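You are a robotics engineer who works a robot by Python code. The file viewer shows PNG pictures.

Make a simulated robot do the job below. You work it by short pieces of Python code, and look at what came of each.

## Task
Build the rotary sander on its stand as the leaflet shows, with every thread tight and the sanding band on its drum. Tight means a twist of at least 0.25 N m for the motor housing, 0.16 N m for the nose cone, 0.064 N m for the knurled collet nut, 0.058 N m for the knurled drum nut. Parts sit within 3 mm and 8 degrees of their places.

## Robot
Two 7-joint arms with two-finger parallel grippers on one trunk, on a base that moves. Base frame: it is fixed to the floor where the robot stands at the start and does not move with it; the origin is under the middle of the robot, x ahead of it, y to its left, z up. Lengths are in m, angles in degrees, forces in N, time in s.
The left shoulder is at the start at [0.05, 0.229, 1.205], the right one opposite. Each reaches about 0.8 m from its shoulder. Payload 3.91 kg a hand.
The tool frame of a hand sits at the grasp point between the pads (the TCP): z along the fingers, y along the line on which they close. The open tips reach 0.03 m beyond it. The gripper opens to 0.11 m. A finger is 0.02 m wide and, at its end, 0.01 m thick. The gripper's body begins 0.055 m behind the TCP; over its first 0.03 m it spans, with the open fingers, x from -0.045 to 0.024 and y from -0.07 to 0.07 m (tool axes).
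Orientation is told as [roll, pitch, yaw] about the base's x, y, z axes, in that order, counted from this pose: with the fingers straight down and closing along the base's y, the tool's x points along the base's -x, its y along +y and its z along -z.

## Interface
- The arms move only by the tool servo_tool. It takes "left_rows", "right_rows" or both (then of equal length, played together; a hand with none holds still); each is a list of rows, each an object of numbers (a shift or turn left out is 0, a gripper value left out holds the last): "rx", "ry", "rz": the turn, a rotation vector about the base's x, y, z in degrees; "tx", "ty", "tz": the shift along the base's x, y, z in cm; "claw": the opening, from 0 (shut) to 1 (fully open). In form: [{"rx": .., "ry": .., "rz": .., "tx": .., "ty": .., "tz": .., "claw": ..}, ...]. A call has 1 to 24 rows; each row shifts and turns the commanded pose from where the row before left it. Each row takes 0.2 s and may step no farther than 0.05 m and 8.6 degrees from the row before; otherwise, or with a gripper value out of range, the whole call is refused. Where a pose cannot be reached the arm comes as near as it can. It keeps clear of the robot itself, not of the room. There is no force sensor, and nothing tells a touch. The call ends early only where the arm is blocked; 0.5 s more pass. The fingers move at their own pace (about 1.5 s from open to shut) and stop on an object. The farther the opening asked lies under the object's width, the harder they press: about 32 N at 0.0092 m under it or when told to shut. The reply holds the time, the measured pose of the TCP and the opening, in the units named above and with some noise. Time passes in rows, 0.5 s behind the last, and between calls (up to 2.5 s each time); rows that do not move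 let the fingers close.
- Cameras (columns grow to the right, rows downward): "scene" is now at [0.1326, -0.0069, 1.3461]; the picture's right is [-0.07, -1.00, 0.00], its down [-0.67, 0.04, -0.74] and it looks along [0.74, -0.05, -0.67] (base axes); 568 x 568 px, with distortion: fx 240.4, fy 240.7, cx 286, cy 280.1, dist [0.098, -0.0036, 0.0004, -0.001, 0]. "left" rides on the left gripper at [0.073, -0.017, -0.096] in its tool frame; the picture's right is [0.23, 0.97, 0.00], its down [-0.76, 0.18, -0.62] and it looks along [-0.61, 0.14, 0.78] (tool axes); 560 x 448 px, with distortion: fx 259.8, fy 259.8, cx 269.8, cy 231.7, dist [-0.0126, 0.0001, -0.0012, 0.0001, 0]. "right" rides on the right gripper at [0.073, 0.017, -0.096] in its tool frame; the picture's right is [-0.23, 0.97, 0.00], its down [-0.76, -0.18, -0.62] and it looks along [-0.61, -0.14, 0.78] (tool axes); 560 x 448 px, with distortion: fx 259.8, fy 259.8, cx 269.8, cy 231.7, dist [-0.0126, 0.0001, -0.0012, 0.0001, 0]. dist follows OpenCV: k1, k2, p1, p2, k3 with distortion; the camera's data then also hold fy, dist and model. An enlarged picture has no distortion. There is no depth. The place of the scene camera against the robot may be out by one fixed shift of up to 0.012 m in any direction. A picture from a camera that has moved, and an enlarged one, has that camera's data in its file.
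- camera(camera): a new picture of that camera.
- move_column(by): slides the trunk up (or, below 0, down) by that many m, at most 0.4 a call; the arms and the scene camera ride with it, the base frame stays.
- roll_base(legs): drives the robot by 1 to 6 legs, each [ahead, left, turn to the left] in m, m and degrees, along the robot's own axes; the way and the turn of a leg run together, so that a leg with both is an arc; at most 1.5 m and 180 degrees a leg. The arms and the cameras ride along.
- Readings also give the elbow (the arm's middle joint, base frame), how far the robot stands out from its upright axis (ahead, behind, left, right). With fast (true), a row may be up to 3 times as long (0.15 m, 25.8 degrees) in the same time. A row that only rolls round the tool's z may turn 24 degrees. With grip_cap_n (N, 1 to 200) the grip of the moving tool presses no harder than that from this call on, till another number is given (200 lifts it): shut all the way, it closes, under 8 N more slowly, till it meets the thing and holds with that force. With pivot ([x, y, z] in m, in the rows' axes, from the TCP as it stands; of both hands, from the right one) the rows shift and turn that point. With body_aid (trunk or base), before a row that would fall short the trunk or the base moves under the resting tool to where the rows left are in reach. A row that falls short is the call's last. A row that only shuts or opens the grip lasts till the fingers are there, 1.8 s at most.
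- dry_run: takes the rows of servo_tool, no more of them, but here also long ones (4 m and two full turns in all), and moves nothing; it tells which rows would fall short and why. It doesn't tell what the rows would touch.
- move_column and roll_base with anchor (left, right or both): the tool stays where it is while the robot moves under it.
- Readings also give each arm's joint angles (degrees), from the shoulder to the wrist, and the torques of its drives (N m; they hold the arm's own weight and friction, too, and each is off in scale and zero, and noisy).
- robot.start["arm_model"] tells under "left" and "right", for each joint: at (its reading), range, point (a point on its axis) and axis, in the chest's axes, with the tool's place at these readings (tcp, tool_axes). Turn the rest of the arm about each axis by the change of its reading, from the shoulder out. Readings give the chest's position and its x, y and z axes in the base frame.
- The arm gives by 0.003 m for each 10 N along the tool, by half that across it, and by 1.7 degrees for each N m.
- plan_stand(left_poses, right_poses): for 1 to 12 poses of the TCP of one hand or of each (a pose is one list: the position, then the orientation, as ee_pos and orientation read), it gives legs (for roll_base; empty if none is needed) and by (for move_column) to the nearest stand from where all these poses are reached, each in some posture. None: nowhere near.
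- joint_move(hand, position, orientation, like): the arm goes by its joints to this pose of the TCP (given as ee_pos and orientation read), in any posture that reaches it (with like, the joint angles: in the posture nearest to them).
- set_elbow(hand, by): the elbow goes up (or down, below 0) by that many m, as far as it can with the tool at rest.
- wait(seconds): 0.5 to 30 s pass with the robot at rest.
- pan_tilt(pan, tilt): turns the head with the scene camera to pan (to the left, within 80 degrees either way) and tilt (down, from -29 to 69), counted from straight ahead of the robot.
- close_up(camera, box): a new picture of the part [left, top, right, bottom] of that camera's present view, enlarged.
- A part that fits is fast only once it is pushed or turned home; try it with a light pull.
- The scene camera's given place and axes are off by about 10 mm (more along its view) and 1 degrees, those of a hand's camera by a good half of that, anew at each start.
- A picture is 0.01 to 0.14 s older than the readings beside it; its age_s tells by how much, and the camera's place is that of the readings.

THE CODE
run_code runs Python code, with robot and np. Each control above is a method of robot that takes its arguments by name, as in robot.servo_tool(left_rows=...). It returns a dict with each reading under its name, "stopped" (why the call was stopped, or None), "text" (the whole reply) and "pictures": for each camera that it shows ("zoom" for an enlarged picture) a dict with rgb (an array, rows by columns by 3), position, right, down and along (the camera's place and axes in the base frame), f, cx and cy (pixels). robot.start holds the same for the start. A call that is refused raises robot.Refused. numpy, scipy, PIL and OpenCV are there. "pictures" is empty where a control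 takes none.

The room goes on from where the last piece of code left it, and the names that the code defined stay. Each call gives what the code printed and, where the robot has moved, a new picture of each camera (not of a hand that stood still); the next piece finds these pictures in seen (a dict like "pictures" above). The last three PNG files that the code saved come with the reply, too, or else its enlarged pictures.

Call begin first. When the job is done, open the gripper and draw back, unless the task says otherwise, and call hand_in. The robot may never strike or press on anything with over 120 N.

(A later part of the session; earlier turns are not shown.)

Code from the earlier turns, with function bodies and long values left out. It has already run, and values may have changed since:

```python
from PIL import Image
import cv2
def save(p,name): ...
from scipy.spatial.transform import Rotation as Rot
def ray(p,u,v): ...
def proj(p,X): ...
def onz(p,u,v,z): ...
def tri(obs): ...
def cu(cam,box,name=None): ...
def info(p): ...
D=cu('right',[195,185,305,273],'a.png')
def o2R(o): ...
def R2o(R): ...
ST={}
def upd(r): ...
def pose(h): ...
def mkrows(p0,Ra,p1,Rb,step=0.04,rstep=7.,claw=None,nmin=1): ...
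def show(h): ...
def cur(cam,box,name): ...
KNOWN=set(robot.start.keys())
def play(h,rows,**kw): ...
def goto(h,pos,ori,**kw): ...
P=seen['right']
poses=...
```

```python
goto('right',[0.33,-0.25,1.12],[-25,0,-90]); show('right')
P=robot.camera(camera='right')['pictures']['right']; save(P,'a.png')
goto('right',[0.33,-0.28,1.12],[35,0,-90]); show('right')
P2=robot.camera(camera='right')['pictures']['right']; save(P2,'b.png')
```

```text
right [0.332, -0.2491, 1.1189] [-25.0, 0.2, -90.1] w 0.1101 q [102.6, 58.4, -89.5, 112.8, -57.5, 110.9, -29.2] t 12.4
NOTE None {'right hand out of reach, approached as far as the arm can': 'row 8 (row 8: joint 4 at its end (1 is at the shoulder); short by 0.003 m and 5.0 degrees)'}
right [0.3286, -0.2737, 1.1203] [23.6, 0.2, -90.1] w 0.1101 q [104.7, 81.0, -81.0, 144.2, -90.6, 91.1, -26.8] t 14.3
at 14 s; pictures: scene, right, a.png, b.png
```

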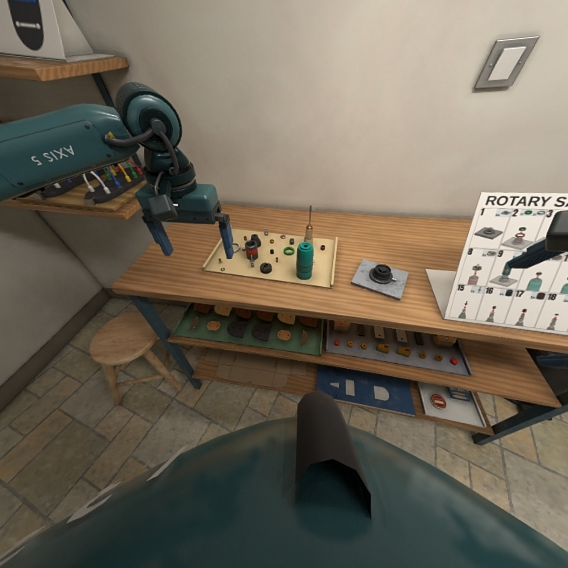

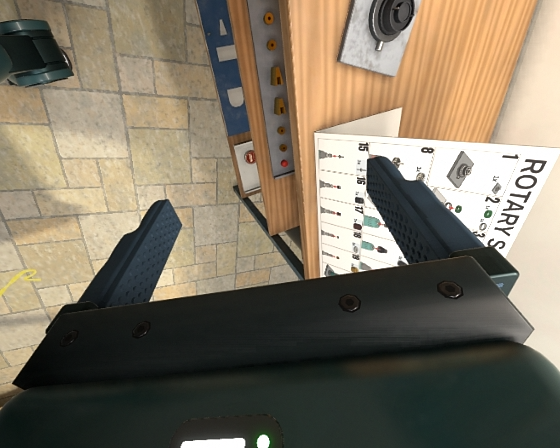

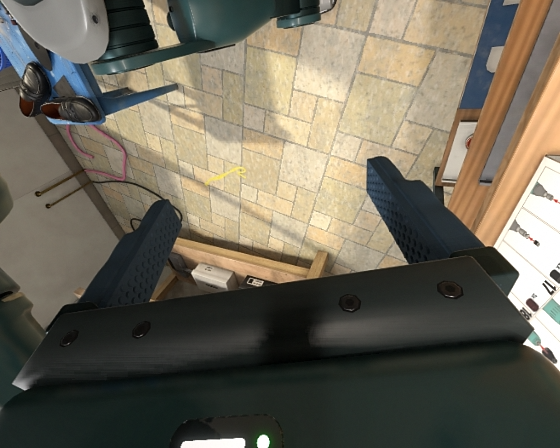

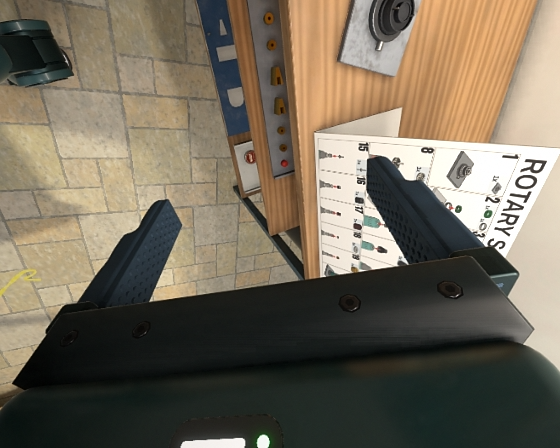

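```python
goto('right',[0.38,-0.22,1.12],[0,0,-100]); 
goto('right',[0.38,-0.18,1.12],[0,-15,-195]); show('right'); print(ST['stands out'])
```

```text
right [0.38, -0.1811, 1.1201] [0.3, -15.1, 164.9] w 0.1101 q [110.7, 47.0, -97.4, 107.4, -59.6, 97.4, 76.5] t 18.7
[0.524, 0.295, 0.502, 0.506]
at 19 s; pictures: scene, right
```

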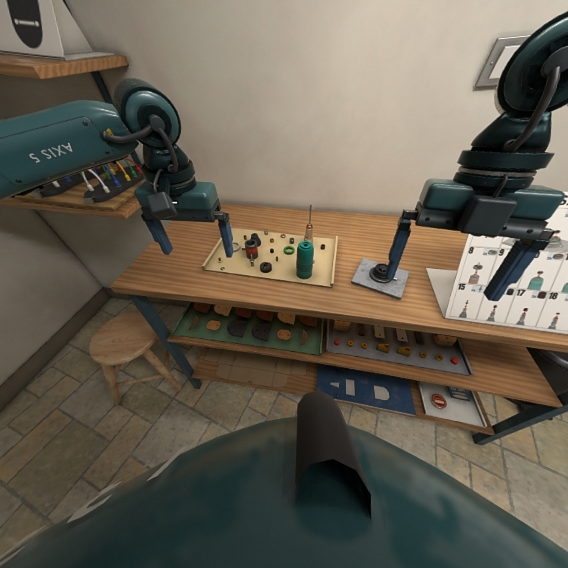

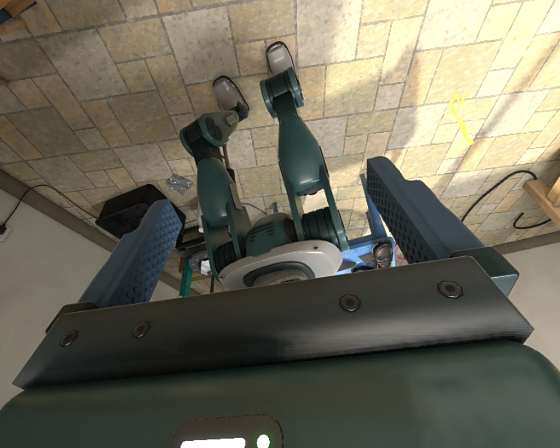

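```python
goto('right',[0.36,-0.16,1.16],[0,0,-100]); 
goto('right',[0.33,-0.10,1.17],[0,0,0]); show('right')
goto('left',[0.42,0.22,1.12],[0,0,0]); show('left')
r=upd(robot.roll_base(legs=[[0.24,-0.06,0],[0,0,-8]])); print(r['text'])
r=upd(robot.pan_tilt(pan=0,tilt=52))
```

```text
right [0.3301, -0.099, 1.1709] [0.0, 0.0, 0.0] w 0.1101 q [107.6, 34.9, -77.2, 118.6, -65.9, 102.3, -92.0] t 25.4
left [0.4175, 0.2207, 1.1195] [0.1, -0.2, 0.0] w 0.1099 q [94.7, 51.5, -75.9, 109.9, -81.1, 105.5, -120.0] t 26.2
t: 28.7
left_ee_pos: [0.6822, 0.1003, 1.1199]
left_orientation: [0.0, 0.1, -7.8]
left_gripper_width: 0.1099
left_joint angles: [94.7, 51.6, -75.9, 109.9, -81.0, 105.6, -120.0]
left_joint torques: [10.36, 0.88, 5.81, -0.78, -0.03, 0.22, 0.11]
left_elbow: [0.5556, 0.3572, 1.2267]
right_ee_pos: [0.552, -0.2042, 1.1717]
right_orientation: [0.0, -0.1, -8.1]
right_gripper_width: 0.1101
right_joint angles: [107.6, 34.9, -77.2, 118.5, -66.0, 102.3, -91.9]
right_joint torques: [11.65, -0.41, 3.53, -2.43, 0.0, -0.05, 0.09]
right_elbow: [0.4821, -0.4905, 1.2867]
trunk travel left (down, up): [-0.424, 0.079]
robot x, y, heading: [0.2429, -0.0595, -8.1]
stands out: [0.465, 0.295, 0.526, 0.453]
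chest position: [0.2374, -0.0597, 1.2033]
chest axes: [[0.9904, -0.1383, 0.0002], [0.1383, 0.9904, -0.0002], [-0.0001, 0.0002, 1.0]]
head pan, tilt: [5.0, 44.9]
at 30 s; pictures: scene, right, left
```

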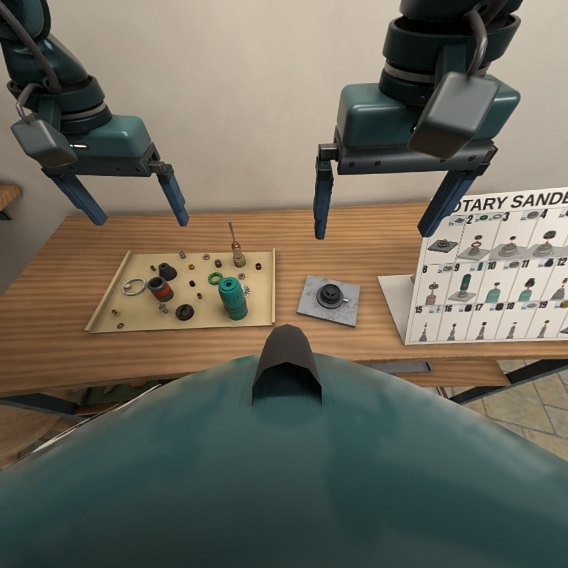

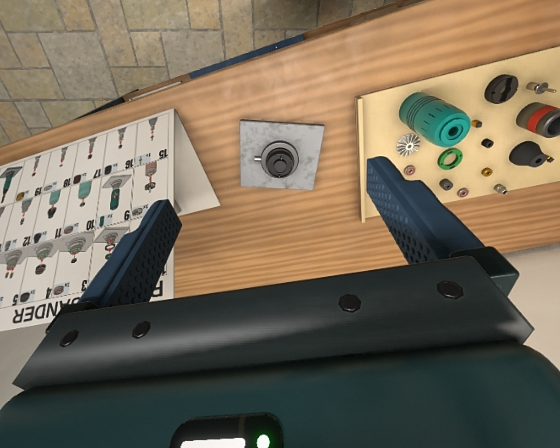

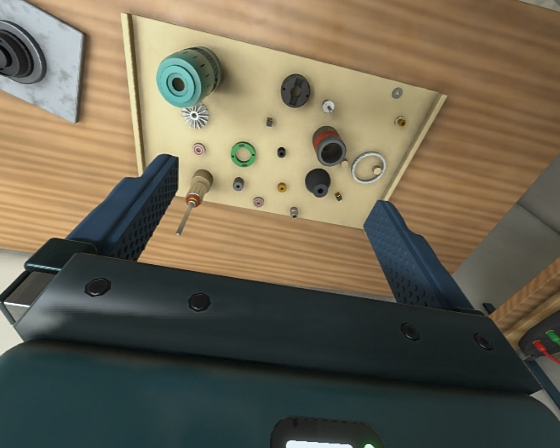

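```python
import time
t0=time.time()
def st(h): return np.r_[np.array(ST[h+'_ee_pos'])*1000,ST[h+'_orientation']]
for i in range(4):
    upd(robot.wait(seconds=0.5)); c=robot.camera(camera='left')['pictures']['left']
    print(st('left'),c['position'],c['along'],ST['left_joint torques'])
print(time.time()-t0)
for d in [0.03]*6+[-0.03]*6:
    play('left',[dict(tx=d)]); print(d,st('left'),ST['chest position'])
print(time.time()-t0)
```

```text
[ 682.4   99.9 1119.9    0.     0.1   -7.8] [0.6093 0.0941 1.2151] [ 0.6214  0.0568 -0.7815] [10.42, 0.41, 5.44, -1.3, -0.02, 0.3, 0.09]
[ 682.4   99.9 1119.9    0.     0.1   -7.8] [0.6093 0.0941 1.2151] [ 0.6214  0.0568 -0.7815] [10.41, 0.6, 5.49, -1.17, 0.01, 0.31, 0.1]
[ 682.4   99.9 1119.9    0.     0.1   -7.8] [0.6093 0.094  1.2151] [ 0.6214  0.0567 -0.7815] [10.3, 0.49, 5.22, -1.0, -0.03, 0.3, 0.16]
[ 682.4   99.9 1119.9    0.     0.1   -7.8] [0.6093 0.0941 1.2151] [ 0.6214  0.0567 -0.7815] [10.78, 0.36, 5.4, -0.6, -0.03, 0.33, 0.19]
4.121103525161743
0.03 [ 682.3   99.9 1119.4    0.     0.1   -7.8] [0.2385, -0.0607, 1.2089]
0.03 [ 682.3  100.  1119.7    0.     0.1   -7.8] [0.2386, -0.0607, 1.2088]
0.03 [ 684.8  101.  1119.9    0.     0.1   -7.8] [0.2386, -0.0607, 1.2088]
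0.03 [ 684.8  101.  1119.8    0.     0.1   -7.8] [0.2386, -0.0607, 1.2088]
0.03 [ 684.8  100.9 1119.8    0.     0.1   -7.8] [0.2386, -0.0607, 1.2088]
0.03 [ 686.3   99.6 1118.7    0.     0.1   -7.9] [0.2386, -0.0607, 1.2088]
-0.03 [ 686.3   99.6 1118.7    0.     0.1   -7.8] [0.2386, -0.0607, 1.2088]
-0.03 [ 683.6  100.2 1119.3    0.     0.1   -7.8] [0.2386, -0.0607, 1.2088]
-0.03 [ 683.6  100.2 1119.3    0.     0.1   -7.8] [0.2386, -0.0607, 1.2088]
-0.03 [ 683.6  100.2 1119.3    0.     0.1   -7.8] [0.2386, -0.0607, 1.2088]
-0.03 [ 683.4  100.6 1118.2    0.     0.1   -7.8] [0.2386, -0.0607, 1.2088]
-0.03 [ 683.4  100.6 1118.2    0.     0.1   -7.8] [0.2386, -0.0607, 1.2088]
7.442870855331421
at 36 s; pictures: scene
```

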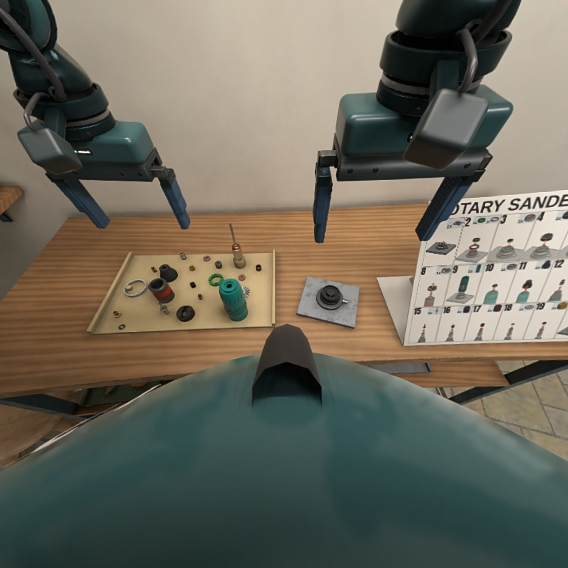

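```python
def gray(p): return cv2.cvtColor(p['rgb'],cv2.COLOR_RGB2GRAY).astype(np.float32)
def shift(a,b):
    ga,gb=gray(a),gray(b); h,w=ga.shape
    t=ga[h//4:3*h//4,w//4:3*w//4]
    m=cv2.matchTemplate(gb,t,cv2.TM_CCOEFF_NORMED); y,x=np.unravel_index(m.argmax(),m.shape)
    sx=0.5*(m[y,x-1]-m[y,x+1])/(m[y,x-1]-2*m[y,x]+m[y,x+1]); sy=0.5*(m[y-1,x]-m[y+1,x])/(m[y-1,x]-2*m[y,x]+m[y+1,x])
    return np.array([x+sx-w//4,y+sy-h//4])
box=[215,115,308,190]
p0=cu('left',box,'a.png'); X=onz(p0,280,222,0.83); s0=st('left')
for d in [0.03]*8+[-0.03]*8:
    play('left',[dict(tx=d)]); p=cu('left',box)
    pred=proj(p,X)-proj(p0,X); ob=shift(p0,p)
    print(d,(st('left')-s0).round(2),'pred',pred.round(1),'obs',ob.round(1),ST['left_joint angles'])
```

```text
0.03 [0. 0. 0. 0. 0. 0.] pred [-0.   0.1] obs [-0.2  0.1] [94.5, 51.9, -76.8, 110.3, -81.4, 104.7, -120.1]
0.03 [ 0.5 -0.8  0.8  0.   0.   0. ] pred [4.1 0. ] obs [ 0.9 -3.6] [94.5, 51.8, -76.8, 110.1, -81.4, 104.7, -120.2]
0.03 [ 0.5 -0.7  0.7  0.   0.   0. ] pred [3.9 0.2] obs [ 0.7 -3.5] [94.5, 51.8, -76.8, 110.1, -81.4, 104.7, -120.2]
0.03 [ 0.5 -0.8  0.7  0.   0.   0. ] pred [3.9 0.5] obs [ 0.9 -3.5] [94.5, 51.8, -76.8, 110.1, -81.4, 104.7, -120.2]
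0.03 [ 1.9 -1.8  1.7  0.   0.   0. ] pred [ 2.1 -4.1] obs [ 1.9 -7. ] [94.5, 51.7, -76.8, 109.9, -81.5, 104.7, -120.3]
0.03 [ 2.  -1.8  1.6  0.   0.   0. ] pred [ 1.9 -4.1] obs [ 1.7 -7.1] [94.5, 51.6, -76.8, 109.9, -81.5, 104.7, -120.3]
0.03 [ 2.  -1.9  1.6  0.   0.   0. ] pred [ 1.9 -4. ] obs [ 1.9 -7.1] [94.5, 51.6, -76.8, 109.9, -81.5, 104.7, -120.3]
0.03 [ 2.  -1.9  1.6  0.   0.   0. ] pred [ 1.9 -4.1] obs [ 1.9 -7.1] [94.5, 51.6, -76.8, 109.9, -81.5, 104.7, -120.3]
-0.03 [ 2.  -1.8  1.6  0.   0.   0. ] pred [ 2.  -4.1] obs [ 1.8 -7.1] [94.5, 51.7, -76.8, 109.9, -81.5, 104.7, -120.3]
-0.03 [ 2.  -1.8  1.6  0.   0.   0. ] pred [ 1.9 -4.1] obs [ 1.8 -7.2] [94.5, 51.7, -76.8, 109.9, -81.5, 104.7, -120.3]
-0.03 [ 2.  -1.8  1.6  0.   0.   0. ] pred [ 1.9 -4.1] obs [ 1.7 -7.2] [94.5, 51.7, -76.8, 109.9, -81.5, 104.7, -120.3]
-0.03 [ 0.1 -0.9  1.5  0.   0.   0. ] pred [5.1 3.5] obs [ 0.6 -3.9] [94.5, 51.8, -76.8, 110.1, -81.4, 104.7, -120.2]
-0.03 [ 0.1 -0.9  1.5  0.   0.   0. ] pred [4.9 3.7] obs [ 0.8 -3.6] [94.5, 51.8, -76.8, 110.1, -81.4, 104.7, -120.2]
-0.03 [ 0.1 -0.8  1.5  0.   0.   0. ] pred [4.9 3.7] obs [ 0.7 -3.5] [94.5, 51.8, -76.8, 110.1, -81.4, 104.7, -120.2]
-0.03 [ 0.1 -0.8  1.5  0.   0.   0. ] pred [4.9 3.7] obs [ 0.8 -3.5] [94.5, 51.8, -76.8, 110.1, -81.4, 104.7, -120.2]
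-0.03 [0.3 0.6 1.  0.  0.  0. ] pred [ 2.6 -1.2] obs [-0.2 -0.1] [94.5, 51.9, -76.8, 110.3, -81.4, 104.7, -120.1]
at 42 s; pictures: scene, a.png
```

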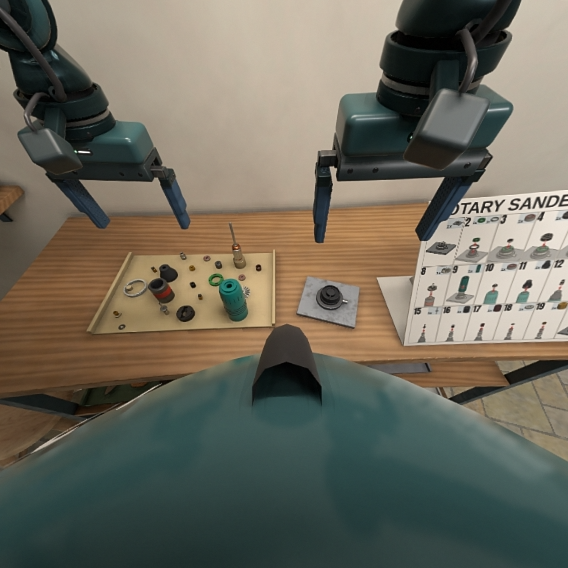

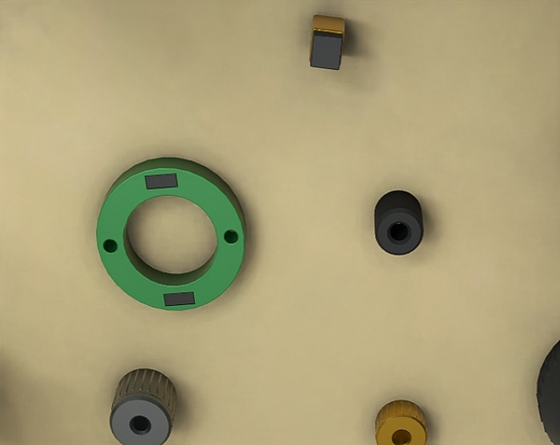

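```python
rng=np.random.default_rng(0)
play('left',[dict(tz=0.3),dict(tz=-0.3)])
p0=cu('left',box); c=np.zeros(3); s0=st('left'); out=[]
for i in range(16):
    tgt=np.r_[rng.uniform(-4,4,2),0]
    mode=i%2
    d=(tgt-c)/10
    if mode==0: rows=[dict(tx=d[0],ty=d[1],tz=0.25),dict(tz=-0.25)]
    else: rows=[dict(tx=d[0],ty=d[1],tz=0.11),dict(),dict(tz=-0.11)]
    play('left',rows); c=tgt
    p=cu('left',box); q=dict(p0); q['position']=p0['position']+c/1000
    pred=proj(q,X)-proj(p0,X); ob=shift(p0,p)
    print(mode,c.round(2),'reading-cmd',(st('left')-s0-np.r_[c,0,0,0]).round(1),'obs-pred px',(ob-pred).round(1),ST['chest position'])
```

```text
0 [ 1.1  -1.84  0.  ] reading-cmd [ 0.1 -1.3 -0.1  0.   0.   0. ] obs-pred px [ 3.6 -1.4] [0.2386, -0.0607, 1.2088]
1 [-3.67 -3.87  0.  ] reading-cmd [-0.2 -1.2  0.3  0.  -0.1  0. ] obs-pred px [1.4 0. ] [0.2386, -0.0607, 1.2088]
0 [2.51 3.3  0.  ] reading-cmd [-1.4 -1.   1.2  0.   0.   0. ] obs-pred px [ 1.1 -0.5] [0.2386, -0.0607, 1.2088]
1 [0.85 1.84 0.  ] reading-cmd [-0.2 -1.1 -0.2  0.   0.   0. ] obs-pred px [ 2.9 -2.4] [0.2386, -0.0607, 1.2088]
0 [0.35 3.48 0.  ] reading-cmd [-1.1 -1.7  0.3  0.   0.   0. ] obs-pred px [ 1.7 -0.5] [0.2387, -0.0607, 1.2088]
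1 [ 2.53 -3.98  0.  ] reading-cmd [ 1.1 -1.8  0.9  0.   0.   0. ] obs-pred px [1.5 0. ] [0.2386, -0.0607, 1.2088]
0 [ 2.86 -3.73  0.  ] reading-cmd [-0.4 -1.6  1.   0.   0.   0. ] obs-pred px [ 1.6 -2.3] [0.2386, -0.0607, 1.2088]
1 [ 1.84 -2.59  0.  ] reading-cmd [-1.3 -1.5  0.7  0.   0.   0. ] obs-pred px [1.5 0.2] [0.2386, -0.0607, 1.2088]
0 [2.91 0.33 0.  ] reading-cmd [-0.4 -2.5 -0.1  0.   0.   0. ] obs-pred px [ 1.  -1.2] [0.2386, -0.0607, 1.2088]
1 [-1.6  -0.62  0.  ] reading-cmd [-0.7 -1.7  1.6  0.   0.   0. ] obs-pred px [ 1.5 -2.4] [0.2386, -0.0607, 1.2088]
0 [-3.77 -3.01  0.  ] reading-cmd [-0.8 -0.3  0.1  0.   0.  -0.1] obs-pred px [ 0.7 -2.2] [0.2387, -0.0607, 1.2088]
1 [1.36 1.18 0.  ] reading-cmd [-0.6 -0.2 -0.9  0.   0.   0. ] obs-pred px [-0.2 -1. ] [0.2386, -0.0607, 1.2088]
0 [ 0.92 -0.93  0.  ] reading-cmd [-0.2 -0.2  1.3  0.   0.   0. ] obs-pred px [ 1.1 -1.6] [0.2386, -0.0607, 1.2088]
1 [3.98 3.85 0.  ] reading-cmd [ 0.  -1.4  0.7  0.   0.   0. ] obs-pred px [ 1.  -1.1] [0.2386, -0.0606, 1.2088]
0 [1.48 1.2  0.  ] reading-cmd [-1.  -0.4  1.2  0.   0.   0. ] obs-pred px [0.4 0.1] [0.2386, -0.0607, 1.2088]
1 [ 1.51 -0.89  0.  ] reading-cmd [ 0.5 -2.4  0.7  0.   0.   0. ] obs-pred px [ 2.2 -2. ] [0.2387, -0.0607, 1.2088]
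at 55 s; pictures: scene, 136_zoom.png, 138_zoom.png, 140_zoom.png
```

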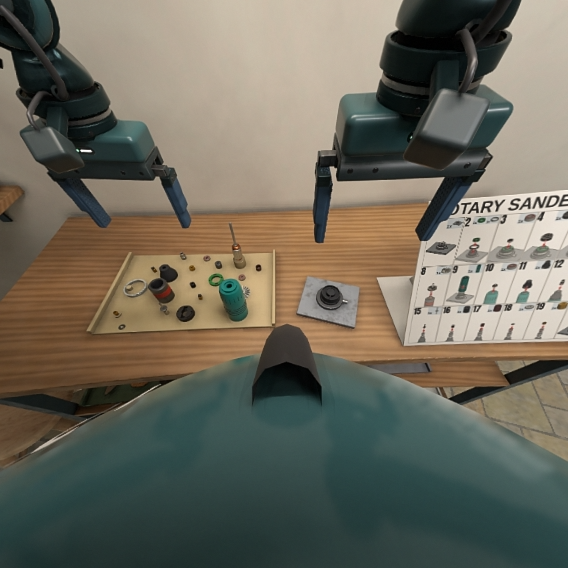

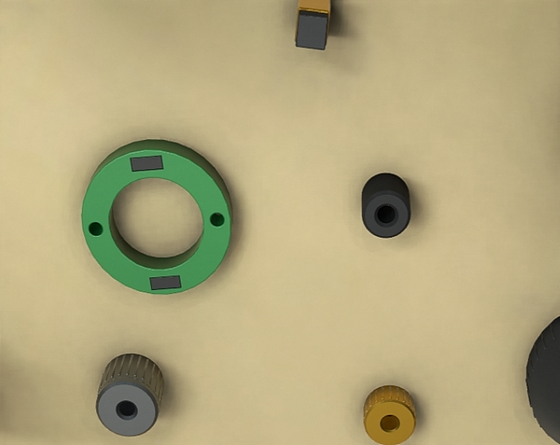

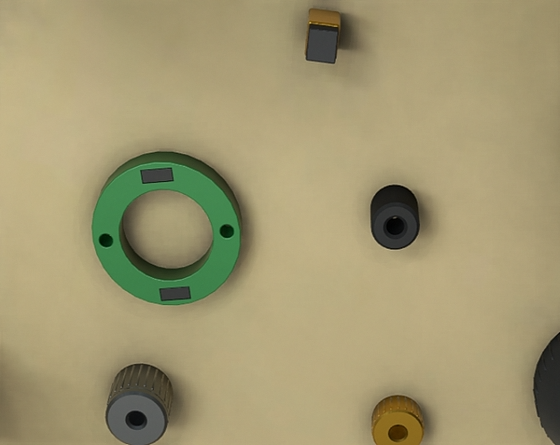

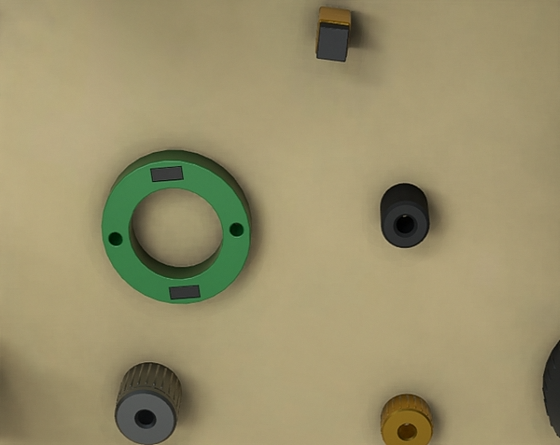

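```python
CMD={}; HIST={'left':[],'right':[]}
def reinit(h):
    p,R=pose(h); CMD[h]=[p.copy(),R.copy()]; HIST[h]=[]
def apply_rows(h,rows):
    for w in rows:
        CMD[h][0]=CMD[h][0]+np.array([w.get('tx',0),w.get('ty',0),w.get('tz',0)])/100
        CMD[h][1]=Rot.from_rotvec([w.get('rx',0),w.get('ry',0),w.get('rz',0)],degrees=True).as_matrix()@CMD[h][1]
def dev(h):
    p,R=pose(h); return np.r_[(p-CMD[h][0])*1000,Rot.from_matrix(R@CMD[h][1].T).as_rotvec(degrees=True)]
class Short(Exception): pass
def play(h,rows,**kw):
    r=None
    for i in range(0,len(rows),24):
        r=upd(robot.servo_tool(**{h+'_rows':rows[i:i+24]},**kw))
        ex={k:r[k] for k in r if k not in KNOWN and 'joints allow' not in k}
        if r['stopped'] or any('reach' in k for k in ex):
            reinit(h); raise Short(str(r['stopped'])+str(ex))
        if ex: print('NOTE',ex)
        apply_rows(h,rows[i:i+24])
    HIST[h].append(dev(h))
    return r
def reach(h,rows):
    t=robot.dry_run(**{h+'_rows':rows})['text']; return ('short' not in t), t
def goto(h,pos,ori=None,fine=True,check=True,**kw):
    p,R=CMD[h]; Rb=R if ori is None else (o2R(ori) if np.ndim(ori)==1 else ori)
    pos=np.array(pos,float)
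    if fine:
        rows=mkrows(p,R,pos+[0,0,0.0025],Rb,**kw)+[dict(),dict(tz=-0.25)]
    else: rows=mkrows(p,R,pos,Rb,**kw)
    if check and len(rows)<=24:
        ok,t=reach(h,rows)
        if not ok: raise Short('dry: '+t)
    return play(h,rows)
def rezero(h):
    m=np.mean(HIST[h],axis=0); print(h,'mean dev',m.round(2),'sd',np.std(HIST[h],axis=0).round(2),len(HIST[h]))
    CMD[h][0]=CMD[h][0]+m[:3]/1000; CMD[h][1]=Rot.from_rotvec(m[3:],degrees=True).as_matrix()@CMD[h][1]; HIST[h]=[]
reinit('left'); reinit('right')
print(reach('left',[dict(tz=1)]))
goto('right',[0.46,-0.40,1.16],[0,0,-30]); show('right')
for h in('left','right'):
    for i in range(16): play(h,[dict(tz=0.3*(-1)**i)])
    rezero(h)
print(CMD)
```

```text
(True, 'every row is in reach')
right [0.4599, -0.3992, 1.1592] [0.0, 0.2, -30.1] w 0.1101 q [103.6, 82.3, -70.8, 135.7, -63.9, 110.8, -99.2] t 57.4
left mean dev [-1.34  1.14  0.   -0.   -0.01 -0.01] sd [0.64 0.46 0.53 0.   0.03 0.02] 16
right mean dev [-0.34  0.21 -0.42  0.1   0.17 -0.1 ] sd [0.64 0.58 0.87 0.   0.   0.  ] 17
{'left': [array([0.6844, 0.0991, 1.1198]), array([[-0.9907,  0.1358, -0.0015],
       [ 0.1358,  0.9907,  0.0002],
       [ 0.0015,  0.    , -1.    ]])], 'right': [array([ 0.4597, -0.3998,  1.1596]), array([[-0.8651,  0.5015, -0.003 ],
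       [ 0.5015,  0.8652,  0.0018],
       [ 0.0035,  0.    , -1.    ]])]}
at 74 s; pictures: scene, right
```

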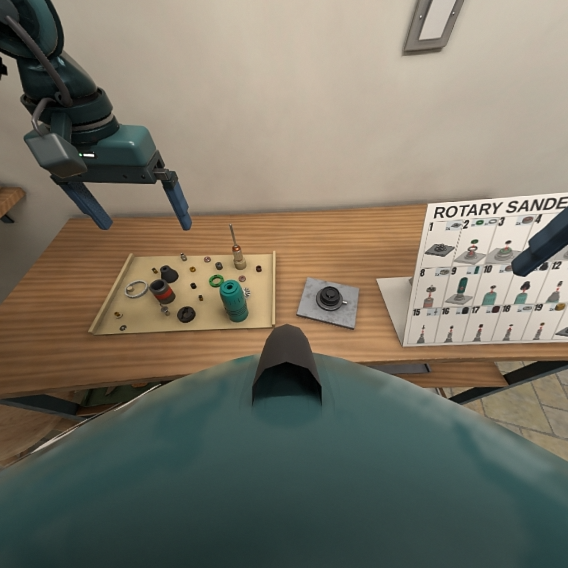

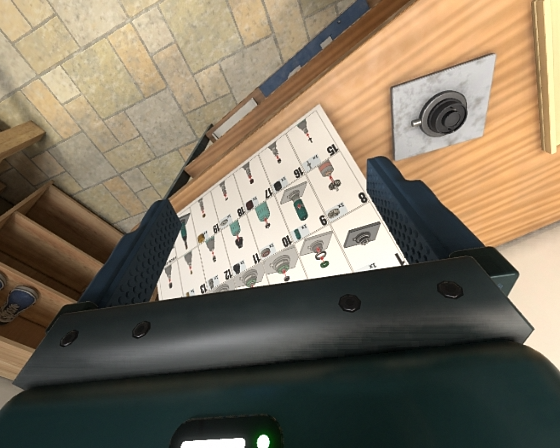

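```python
import pickle
def snap(cam,box,name=None):
    p=dict(cu(cam,box,name)); p['cam']=cam
    p['given']={k:np.array(p[k]) for k in('position','right','down','along')}
    if cam!='scene':
        p['cmd']=(CMD[cam][0].copy(),CMD[cam][1].copy()); p['read']=pose(cam); p['q']=list(ST[cam+'_joint angles']); p['chest']=(ST['chest position'],ST['chest axes'])
        if 'HE' in globals() and cam in HE: setcam(p)
    return p
def rawpix(cam,X):
    # pixel in the plain picture, from the nominal mount
    s=1 if cam=='right' else -1
    t=np.array([0.073,0.017*s,-0.096]); Rc=np.array([[-0.228*s,0.9736,0],[-0.7615,-0.1785*s,-0.623],[-0.6065,-0.142*s,0.782]])
    p,R=CMD[cam]; d=Rc@(R.T@(np.array(X)-p)-t)
    return np.array([269.8+259.8*d[0]/d[2],231.7+259.8*d[1]/d[2]]),d[2]
def look(cam,X,size=None,name=None):
    # enlarged picture about X; size = width of the view in m at X
    c,z=rawpix(cam,X); w=93.4 if size is None else max(93.4,min(560,259.8*size/z)); hh=w*0.8
    l=np.clip(c[0]-w/2,0,560-w); t=np.clip(c[1]-hh/2,0,448-hh)
    return snap(cam,[l,t,l+w,t+hh],name)
SX=np.array([0.64,-0.22,0.85])
CAL=[]
def view(h,X,ori,dist,size=0.16,off=(0,0)):
    s=1 if h=='right' else -1
    R=o2R(ori); t=np.array([0.073,0.017*s,-0.096]); d=np.array([-0.36+off[0],-0.08*s+off[1],1.0]); d/=np.linalg.norm(d)
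    pos=np.array(X)-R@(t+d*dist)
    goto(h,pos,ori); p=look(h,X,size); print(pos.round(3),ori,dev(h).round(2),ST[h+'_joint angles'],ST['chest position'][2]); return p
goto('left',[0.66,-0.1,1.10],[0,0,-10],fine=False)
for ori,dist in [([0,0,-30],0.30),([0,0,0],0.22),([15,0,10],0.26),([0,-20,0],0.26)]:
    CAL.append(view('left',SX,ori,dist))
save(CAL[0],'a.png'); save(CAL[1],'b.png')
```

```text
[ 0.613 -0.211  1.035] [0, 0, -30] [ 1.19  1.01  0.93 -0.09  0.05 -0.2 ] [90.8, -1.2, -87.7, 86.3, -89.2, 92.3, -114.8] 1.2066
[ 0.639 -0.22   0.96 ] [0, 0, 0] [-0.09  0.11 -0.51  0.    0.1   0.  ] [84.1, -3.4, -93.3, 77.9, -95.1, 86.0, -90.3] 1.2066
[ 0.632 -0.263  0.992] [15, 0, 10] [-0.78  0.97  0.85  0.   -0.   -0.1 ] [88.0, -23.4, -94.3, 49.5, -89.0, 101.1, -89.1] 1.2066
[ 0.575 -0.223  0.984] [0, -20, 0] [-1.18 -0.88  0.15  0.09 -0.    0.03] [92.4, -8.3, -99.9, 97.9, -107.2, 88.1, -64.1] 1.2066
at 82 s; pictures: scene, left, a.png, b.png
```

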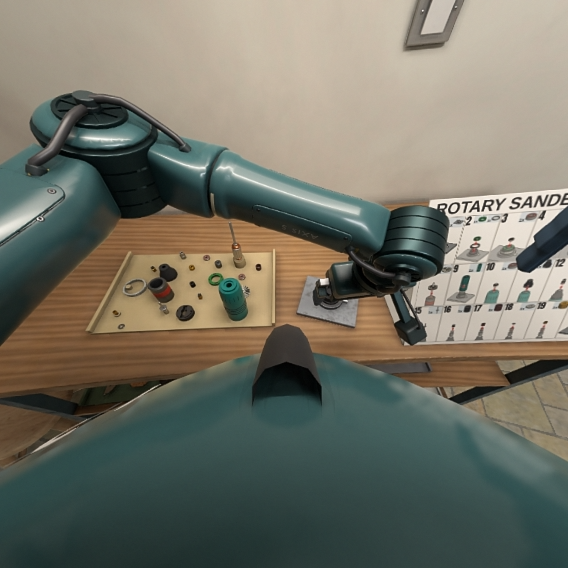

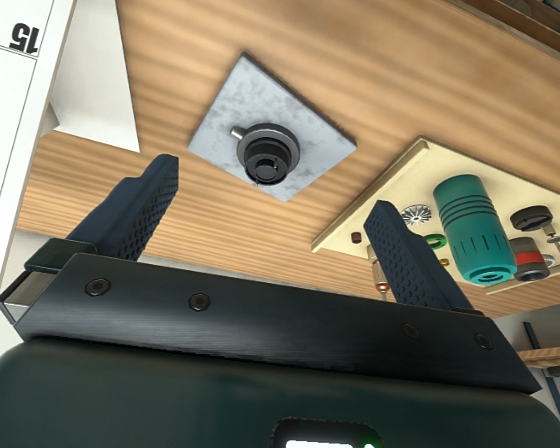

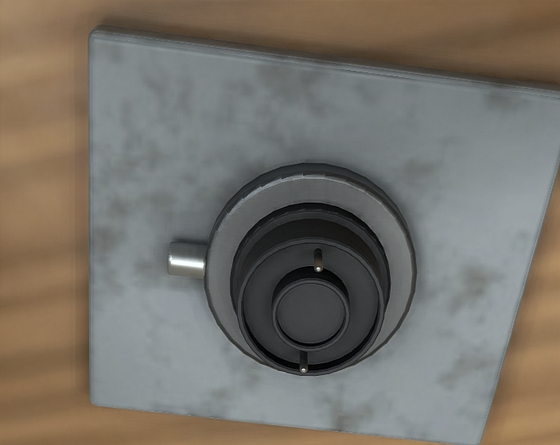

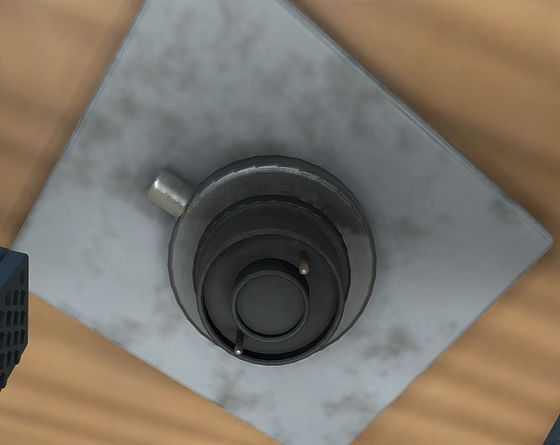

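```python
for ori,dist in [([-18,0,0],0.22),([0,12,20],0.30),([0,0,45],0.19),([0,0,60],0.32),([0,0,90],0.21),([0,-15,110],0.27),([0,0,135],0.18),([0,0,180],0.22),([0,0,200],0.32),([0,15,170],0.24)]:
    try: CAL.append(view('left',SX,ori,dist,size=0.17))
    except Short as e: print(ori,e)
save(CAL[-3],'a.png')
print(np.mean(HIST['left'],axis=0))
```

```text
[ 0.639 -0.185  0.955] [-18, 0, 0] [-0.19  0.52  0.54 -0.1  -0.4  -0.1 ] [81.7, 13.9, -93.4, 97.0, -99.3, 67.5, -88.5] 1.2066
[ 0.652 -0.221  1.037] [0, 12, 20] [ 0.02 -0.93  0.99  0.07 -0.19 -0.2 ] [90.4, -2.5, -87.3, 70.3, -78.9, 90.4, -79.0] 1.2068
[ 0.644 -0.212  0.932] [0, 0, 45] [-0.3  -0.08  0.84  0.07  0.07 -0.2 ] [84.9, -2.7, -99.5, 77.7, -93.0, 79.9, -46.2] 1.2068
[ 0.629 -0.254  1.054] [0, 0, 60] [ 0.96 -0.11  0.57 -0.27 -0.07 -0.1 ] [95.9, -9.9, -90.0, 71.9, -84.2, 90.7, -30.2] 1.2068
[ 0.639 -0.218  0.951] [0, 0, 90] [ 0.54 -0.27 -0.43 -0.1  -0.1  -0.1 ] [86.9, -3.5, -98.5, 78.3, -91.3, 81.2, 0.0] 1.2068
[0, -15, 110] dry: left hand would fall short: row 4 (row 4: joint 2 at its end (1 is at the shoulder); short by 0.014 m and 4.0 degrees; no clear posture reaches the last pose from here; it does with the base 0.1 m ahead and 0.0 to the left; it does with the tool turned by [-6.0, -13.0, -3.0] degrees about the base axes; with body_aid the robot looks for a place from which the rows are in reach)
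[ 0.629 -0.214  0.923] [0, 0, 135] [ 1.3  -1.26 -0.08  0.07 -0.07 -0.2 ] [83.9, -3.3, -100.3, 79.5, -94.3, 79.2, 46.5] 1.2068
[ 0.641 -0.22   0.96 ] [0, 0, 180] [ 0.09  1.29 -0.01 -0.1   0.   -0.1 ] [86.7, -3.7, -96.5, 77.4, -91.9, 83.1, 89.2] 1.2068
[ 0.671 -0.201  1.054] [0, 0, 200] [-0.17 -0.5   0.87 -0.38 -0.14  0.  ] [95.3, -0.3, -89.7, 76.4, -85.0, 91.2, 104.5] 1.2068
[ 0.615 -0.215  0.977] [0, 15, 170] [ 0.28  1.05  0.64 -0.27  0.15 -0.18] [92.3, -2.2, -100.5, 94.6, -103.7, 80.5, 97.0] 1.2068
[ 0.0763  0.0095  0.317  -0.081  -0.0556 -0.1174]
at 97 s; pictures: scene, left, a.png
```

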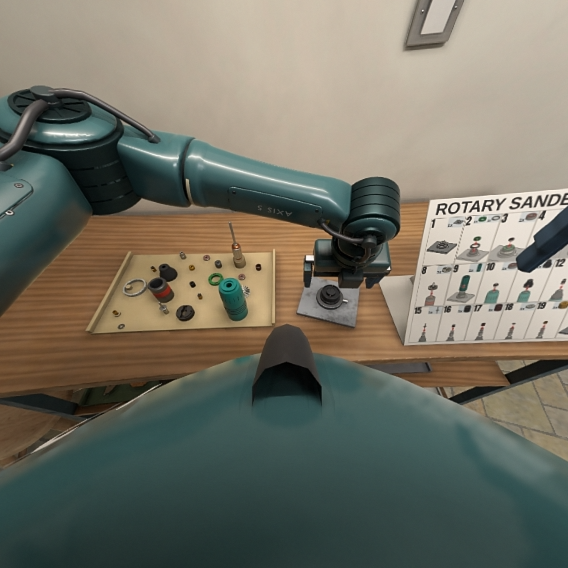

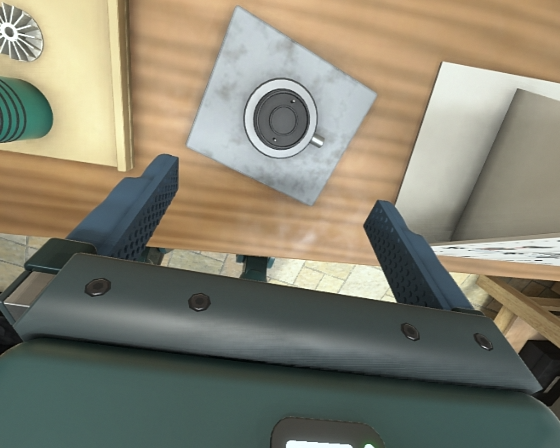

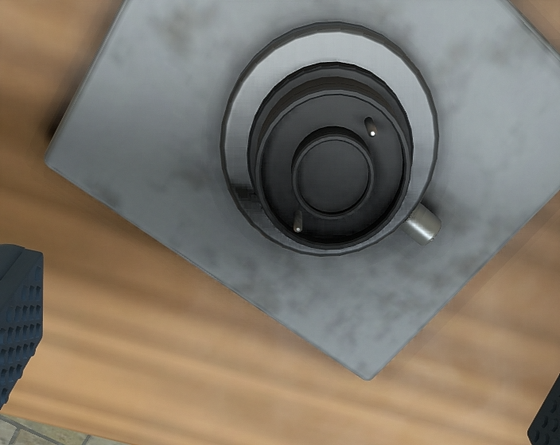

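```python
from scipy.optimize import least_squares
def Rcam(g): return np.c_[g['right'],g['down'],g['along']]
def orth(M): u,_,v=np.linalg.svd(M); return u@v
def ortho(p,c,half,res,z,interp=cv2.INTER_CUBIC):
    # top view: picture up = +x, picture left = +y
    n=int(2*half/res); j,i=np.meshgrid(np.arange(n),np.arange(n))
    X=np.stack([c[0]-(i-(n-1)/2)*res,c[1]-(j-(n-1)/2)*res,np.full(i.shape,z)],-1)
    d=(X-p['position'])@Rcam(p); u=p['cx']+p['f']*d[...,0]/d[...,2]; v=p['cy']+p['f']*d[...,1]/d[...,2]
    im=cv2.remap(p['rgb'],u.astype(np.float32),v.astype(np.float32),interp)
    return im,u,v
def montage(ims,cols,name):
    h=max(i.shape[0] for i in ims); w=max(i.shape[1] for i in ims); rows=-(-len(ims)//cols)
    M=np.zeros((rows*h,cols*w,3),np.uint8)
    for k,i in enumerate(ims): M[k//cols*h:k//cols*h+i.shape[0],k%cols*w:k%cols*w+i.shape[1]]=i
    Image.fromarray(M).save(name)
# nominal mount from the given data
Ms=[p['read'][1].T@Rcam(p['given']) for p in CAL]; RN={'left':orth(np.mean(Ms,0))}
print(RN['left'].T, np.std(Ms,0).max())
ts=np.array([p['read'][1].T@(p['given']['position']-p['read'][0]) for p in CAL]); print(ts.mean(0),ts.std(0))
montage([ortho(p,SX,0.09,0.0007,0.84)[0] for p in CAL],5,'a.png')
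```

```text
[[ 0.2278  0.9737  0.0004]
 [-0.7615  0.1784 -0.6231]
 [-0.6068  0.1417  0.7821]] 0.0018453783735406842
[ 0.0722 -0.017  -0.0956] [0.0009 0.0007 0.0007]
at 97 s; pictures: a.png
```

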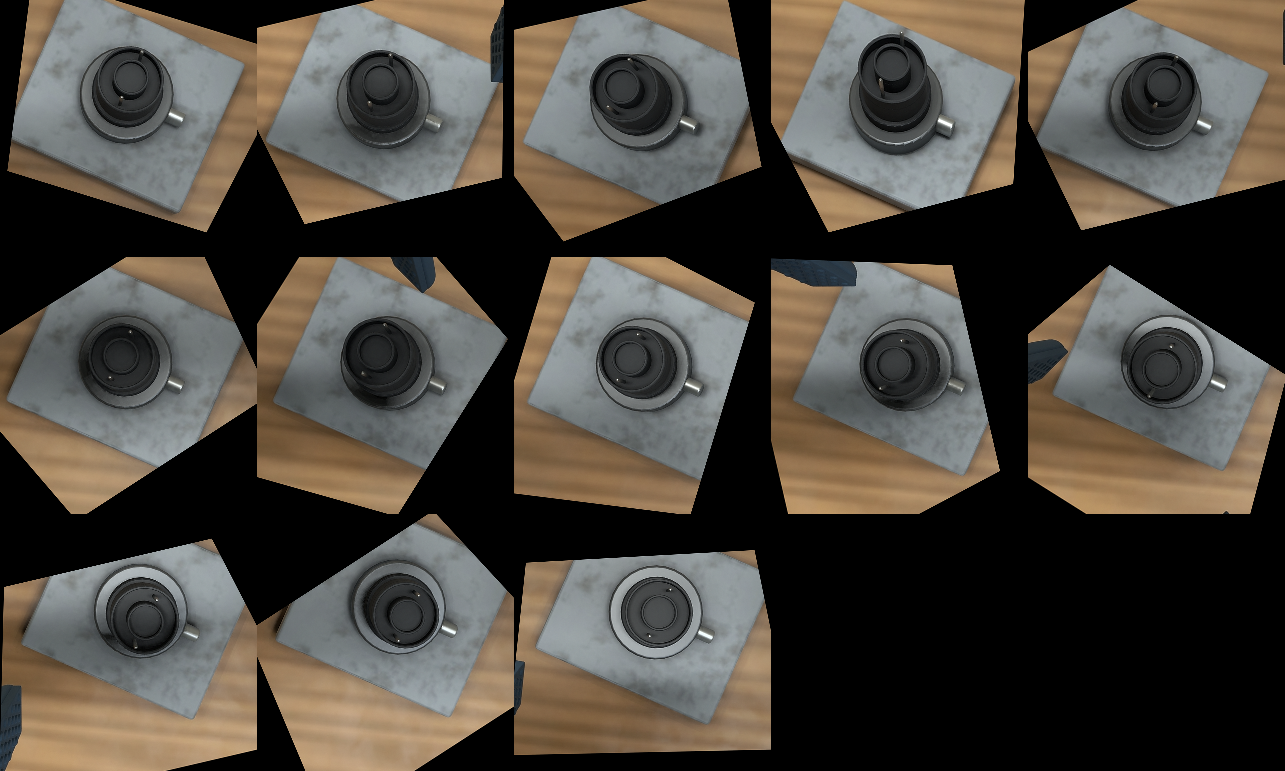

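```python
HE={}
def toolpose(p,mode='cmd'):
    pos=p['cmd'][0]
    if mode=='cmd': R=p['cmd'][1]
    elif mode=='read': R=p['read'][1]
    elif mode=='pic': R=orth(Rcam(p['given'])@RN[p['cam']].T)
    return pos,R
MODE='cmd'
def setcam(p,he=None,mode=None):
    t,Rc=HE[p['cam']] if he is None else he
    pos,R=toolpose(p,mode or MODE); M=R@Rc
    p['position']=pos+R@t; p['right'],p['down'],p['along']=M[:,0],M[:,1],M[:,2]
    return p
def hp(im,valid,s1=1.0,s2=12):
    g=np.log(cv2.cvtColor(im,cv2.COLOR_RGB2GRAY).astype(np.float32)+5)
    w=valid.astype(np.float32)
    o=cv2.GaussianBlur(g,(0,0),s1)-cv2.GaussianBlur(g*w,(0,0),s2)/(cv2.GaussianBlur(w,(0,0),s2)+1e-6)
    return o*w
def platemask(im,u,v,p):
    hsv=cv2.cvtColor(cv2.GaussianBlur(im,(0,0),1.5),cv2.COLOR_RGB2HSV)
    m=(u>2)&(v>2)&(u<p['rgb'].shape[1]-3)&(v<p['rgb'].shape[0]-3)&(hsv[...,1]<60)&(hsv[...,2]>70)
    return m
def plate_obs(views,ref,c,z,search,res=0.0003,ps=22):
    half=0.085; O=[]
    for p in [ref]+views:
        im,u,v=ortho(p,c,half,res,z); m=platemask(im,u,v,p); n=m.shape[0]
        m=m.astype(np.uint8)
        for zz,rr in((0.0,0.036),(0.012,0.034),(0.035,0.027)):
            cc=onz(p,*proj(p,[c[0],c[1],z+zz]),z)
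            cv2.circle(m,(int((c[1]-cc[1])/res+n/2),int((c[0]-cc[0])/res+n/2)),int(rr/res),0,-1)
        m=cv2.erode(m,np.ones((9,9),np.uint8))>0
        O.append((hp(im,m),m,u,v))
    g0,m0,_,_=O[0]; obs=[]; pts=[]; S=int(search/res)
    for i in range(ps+S,n-ps-S,24):
        for j in range(ps+S,n-ps-S,24):
            T=g0[i-ps:i+ps+1,j-ps:j+ps+1]
            if m0[i-ps:i+ps+1,j-ps:j+ps+1].mean()<0.97 or T.std()<0.012: continue
            k=len(pts); pts.append([c[0]-(i-(n-1)/2)*res,c[1]-(j-(n-1)/2)*res])
            for vi,(g,m,u,v) in enumerate(O[1:]):
                cc=cv2.matchTemplate(g[i-ps-S:i+ps+S+1,j-ps-S:j+ps+S+1],T,cv2.TM_CCOEFF_NORMED); cc=np.nan_to_num(cc)
                y,x=np.unravel_index(cc.argmax(),cc.shape)
                if cc[y,x]<0.8 or min(x,y)==0 or max(x,y)==2*S: continue
                ii,jj=i+y-S,j+x-S
                if m[ii-ps:ii+ps+1,jj-ps:jj+ps+1].mean()<0.9: continue
                sx=0.5*(cc[y,x-1]-cc[y,x+1])/(cc[y,x-1]-2*cc[y,x]+cc[y,x+1]); sy=0.5*(cc[y-1,x]-cc[y+1,x])/(cc[y-1,x]-2*cc[y,x]+cc[y+1,x])
                uv=proj(views[vi],[c[0]-(ii+sy-(n-1)/2)*res,c[1]-(jj+sx-(n-1)/2)*res,z])
                obs.append((vi,k,uv[0],uv[1]))
    return np.array(pts),np.array(obs)
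def calib(views,pts,obs,he0,z0,mode):
    vi=obs[:,0].astype(int); k=obs[:,1].astype(int)
    dn=np.array([[(o[2]-views[i]['cx'])/views[i]['f'],(o[3]-views[i]['cy'])/views[i]['f'],1] for i,o in zip(vi,obs)])
    TP=[toolpose(p,mode) for p in views]; Ps=np.array([t[0] for t in TP])[vi]; Rs=np.array([t[1] for t in TP])[vi]
    def f(x,full=False):
        t=he0[0]+x[:3]/1000; Rc=he0[1]@Rot.from_rotvec(x[3:6],degrees=True).as_matrix(); z=z0+x[6]/1000
        o=Ps+Rs@t; d=np.einsum('nij,nj->ni',Rs,dn@Rc.T); X=(o+d*((z-o[:,2])/d[:,2])[:,None])[:,:2]
        M=np.array([np.median(X[k==j],0) if (k==j).any() else [0,0] for j in range(len(pts))])
        e=X-M[k]; w=1/(1+(np.linalg.norm(e,axis=1)/0.002)**2)
        M=np.stack([np.bincount(k,w*X[:,a],len(pts))/(np.bincount(k,w,len(pts))+1e-9) for a in(0,1)],1)
        e=(X-M[k])*1000
        return (e,t,Rc,z) if full else e.ravel()
    s=least_squares(f,np.zeros(7),loss='soft_l1',f_scale=0.3,diff_step=None)
    e,t,Rc,z=f(s.x,True)
    pv=np.array([np.median(e[vi==i],0) if (vi==i).any() else [np.nan]*2 for i in range(len(views))])
    return (t,Rc),z,pv,np.median(np.abs(e-pv[vi])),s.x
HE['left']=(np.array([0.0725,-0.017,-0.096]),RN['left']); zp=0.84
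for p in CAL: setcam(p)
for it,search in enumerate([0.012,0.005,0.002]):
    c=onz(CAL[5],*proj(CAL[5],[0.6445,-0.2155,0.84]),zp) if it==0 else c
    pts,obs=plate_obs(CAL,CAL[5],c,zp,search)
    for mode in('read','pic','cmd'):
        he,z,pv,sc,x=calib(CAL,pts,obs,HE['left'],zp,mode)
        print(it,mode,len(obs),'rms per view',np.sqrt(np.nanmean(pv**2)).round(3),'within',sc.round(3),x.round(2),z)
    HE['left']=he; zp=z
    for p in CAL: setcam(p)
print(pv.round(2), HE['left'][0])
montage([ortho(p,SX,0.09,0.0007,zp)[0] for p in CAL],5,'a.png')
```

```text
0 read 514 rms per view 0.436 within 0.086 [-0.6  -2.84 -0.68  0.04 -0.68 -0.18 -6.34] 0.8336609322064801
0 pic 514 rms per view 0.43 within 0.094 [-1.55 -3.22  0.74  0.12 -0.85  0.75 -6.26] 0.8337414304377849
0 cmd 514 rms per view 0.432 within 0.087 [-1.92 -2.14 -0.21  0.25 -1.02  0.66 -5.83] 0.8341694341748688
1 read 529 rms per view 0.44 within 0.09 [ 1.64 -0.7  -1.28 -0.22  0.36 -0.93 -0.51] 0.8336609068468345
1 pic 529 rms per view 0.434 within 0.092 [ 0.51 -1.02  0.58 -0.12  0.17  0.02 -0.43] 0.8337433140537588
1 cmd 529 rms per view 0.433 within 0.089 [ 0.08  0.05 -0.3   0.01  0.02 -0.09  0.08] 0.8342452215356945
2 read 594 rms per view 0.437 within 0.081 [ 1.35 -0.66 -0.4  -0.23  0.3  -0.75 -0.65] 0.8335924512952376
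2 pic 594 rms per view 0.426 within 0.093 [ 0.38 -1.03  0.96 -0.13  0.12  0.19 -0.6 ] 0.8336427418474519
2 cmd 594 rms per view 0.433 within 0.085 [ 0.07 -0.   -0.25  0.01 -0.02  0.06 -0.22] 0.8340300467617756
[[ 0.23 -0.15]
 [-0.32 -0.16]
 [ 0.16 -0.24]
 [ 0.49  0.36]
 [-0.21  0.53]
 [-0.58 -0.15]
 [ 0.19 -0.24]
 [ 0.35  0.38]
 [ 0.22 -0.55]
 [-0.14  0.16]
 [-0.47 -0.75]
 [ 0.57  1.29]
 [-0.05 -0.05]] [ 0.0707 -0.0191 -0.0968]
at 97 s; pictures: a.png
```

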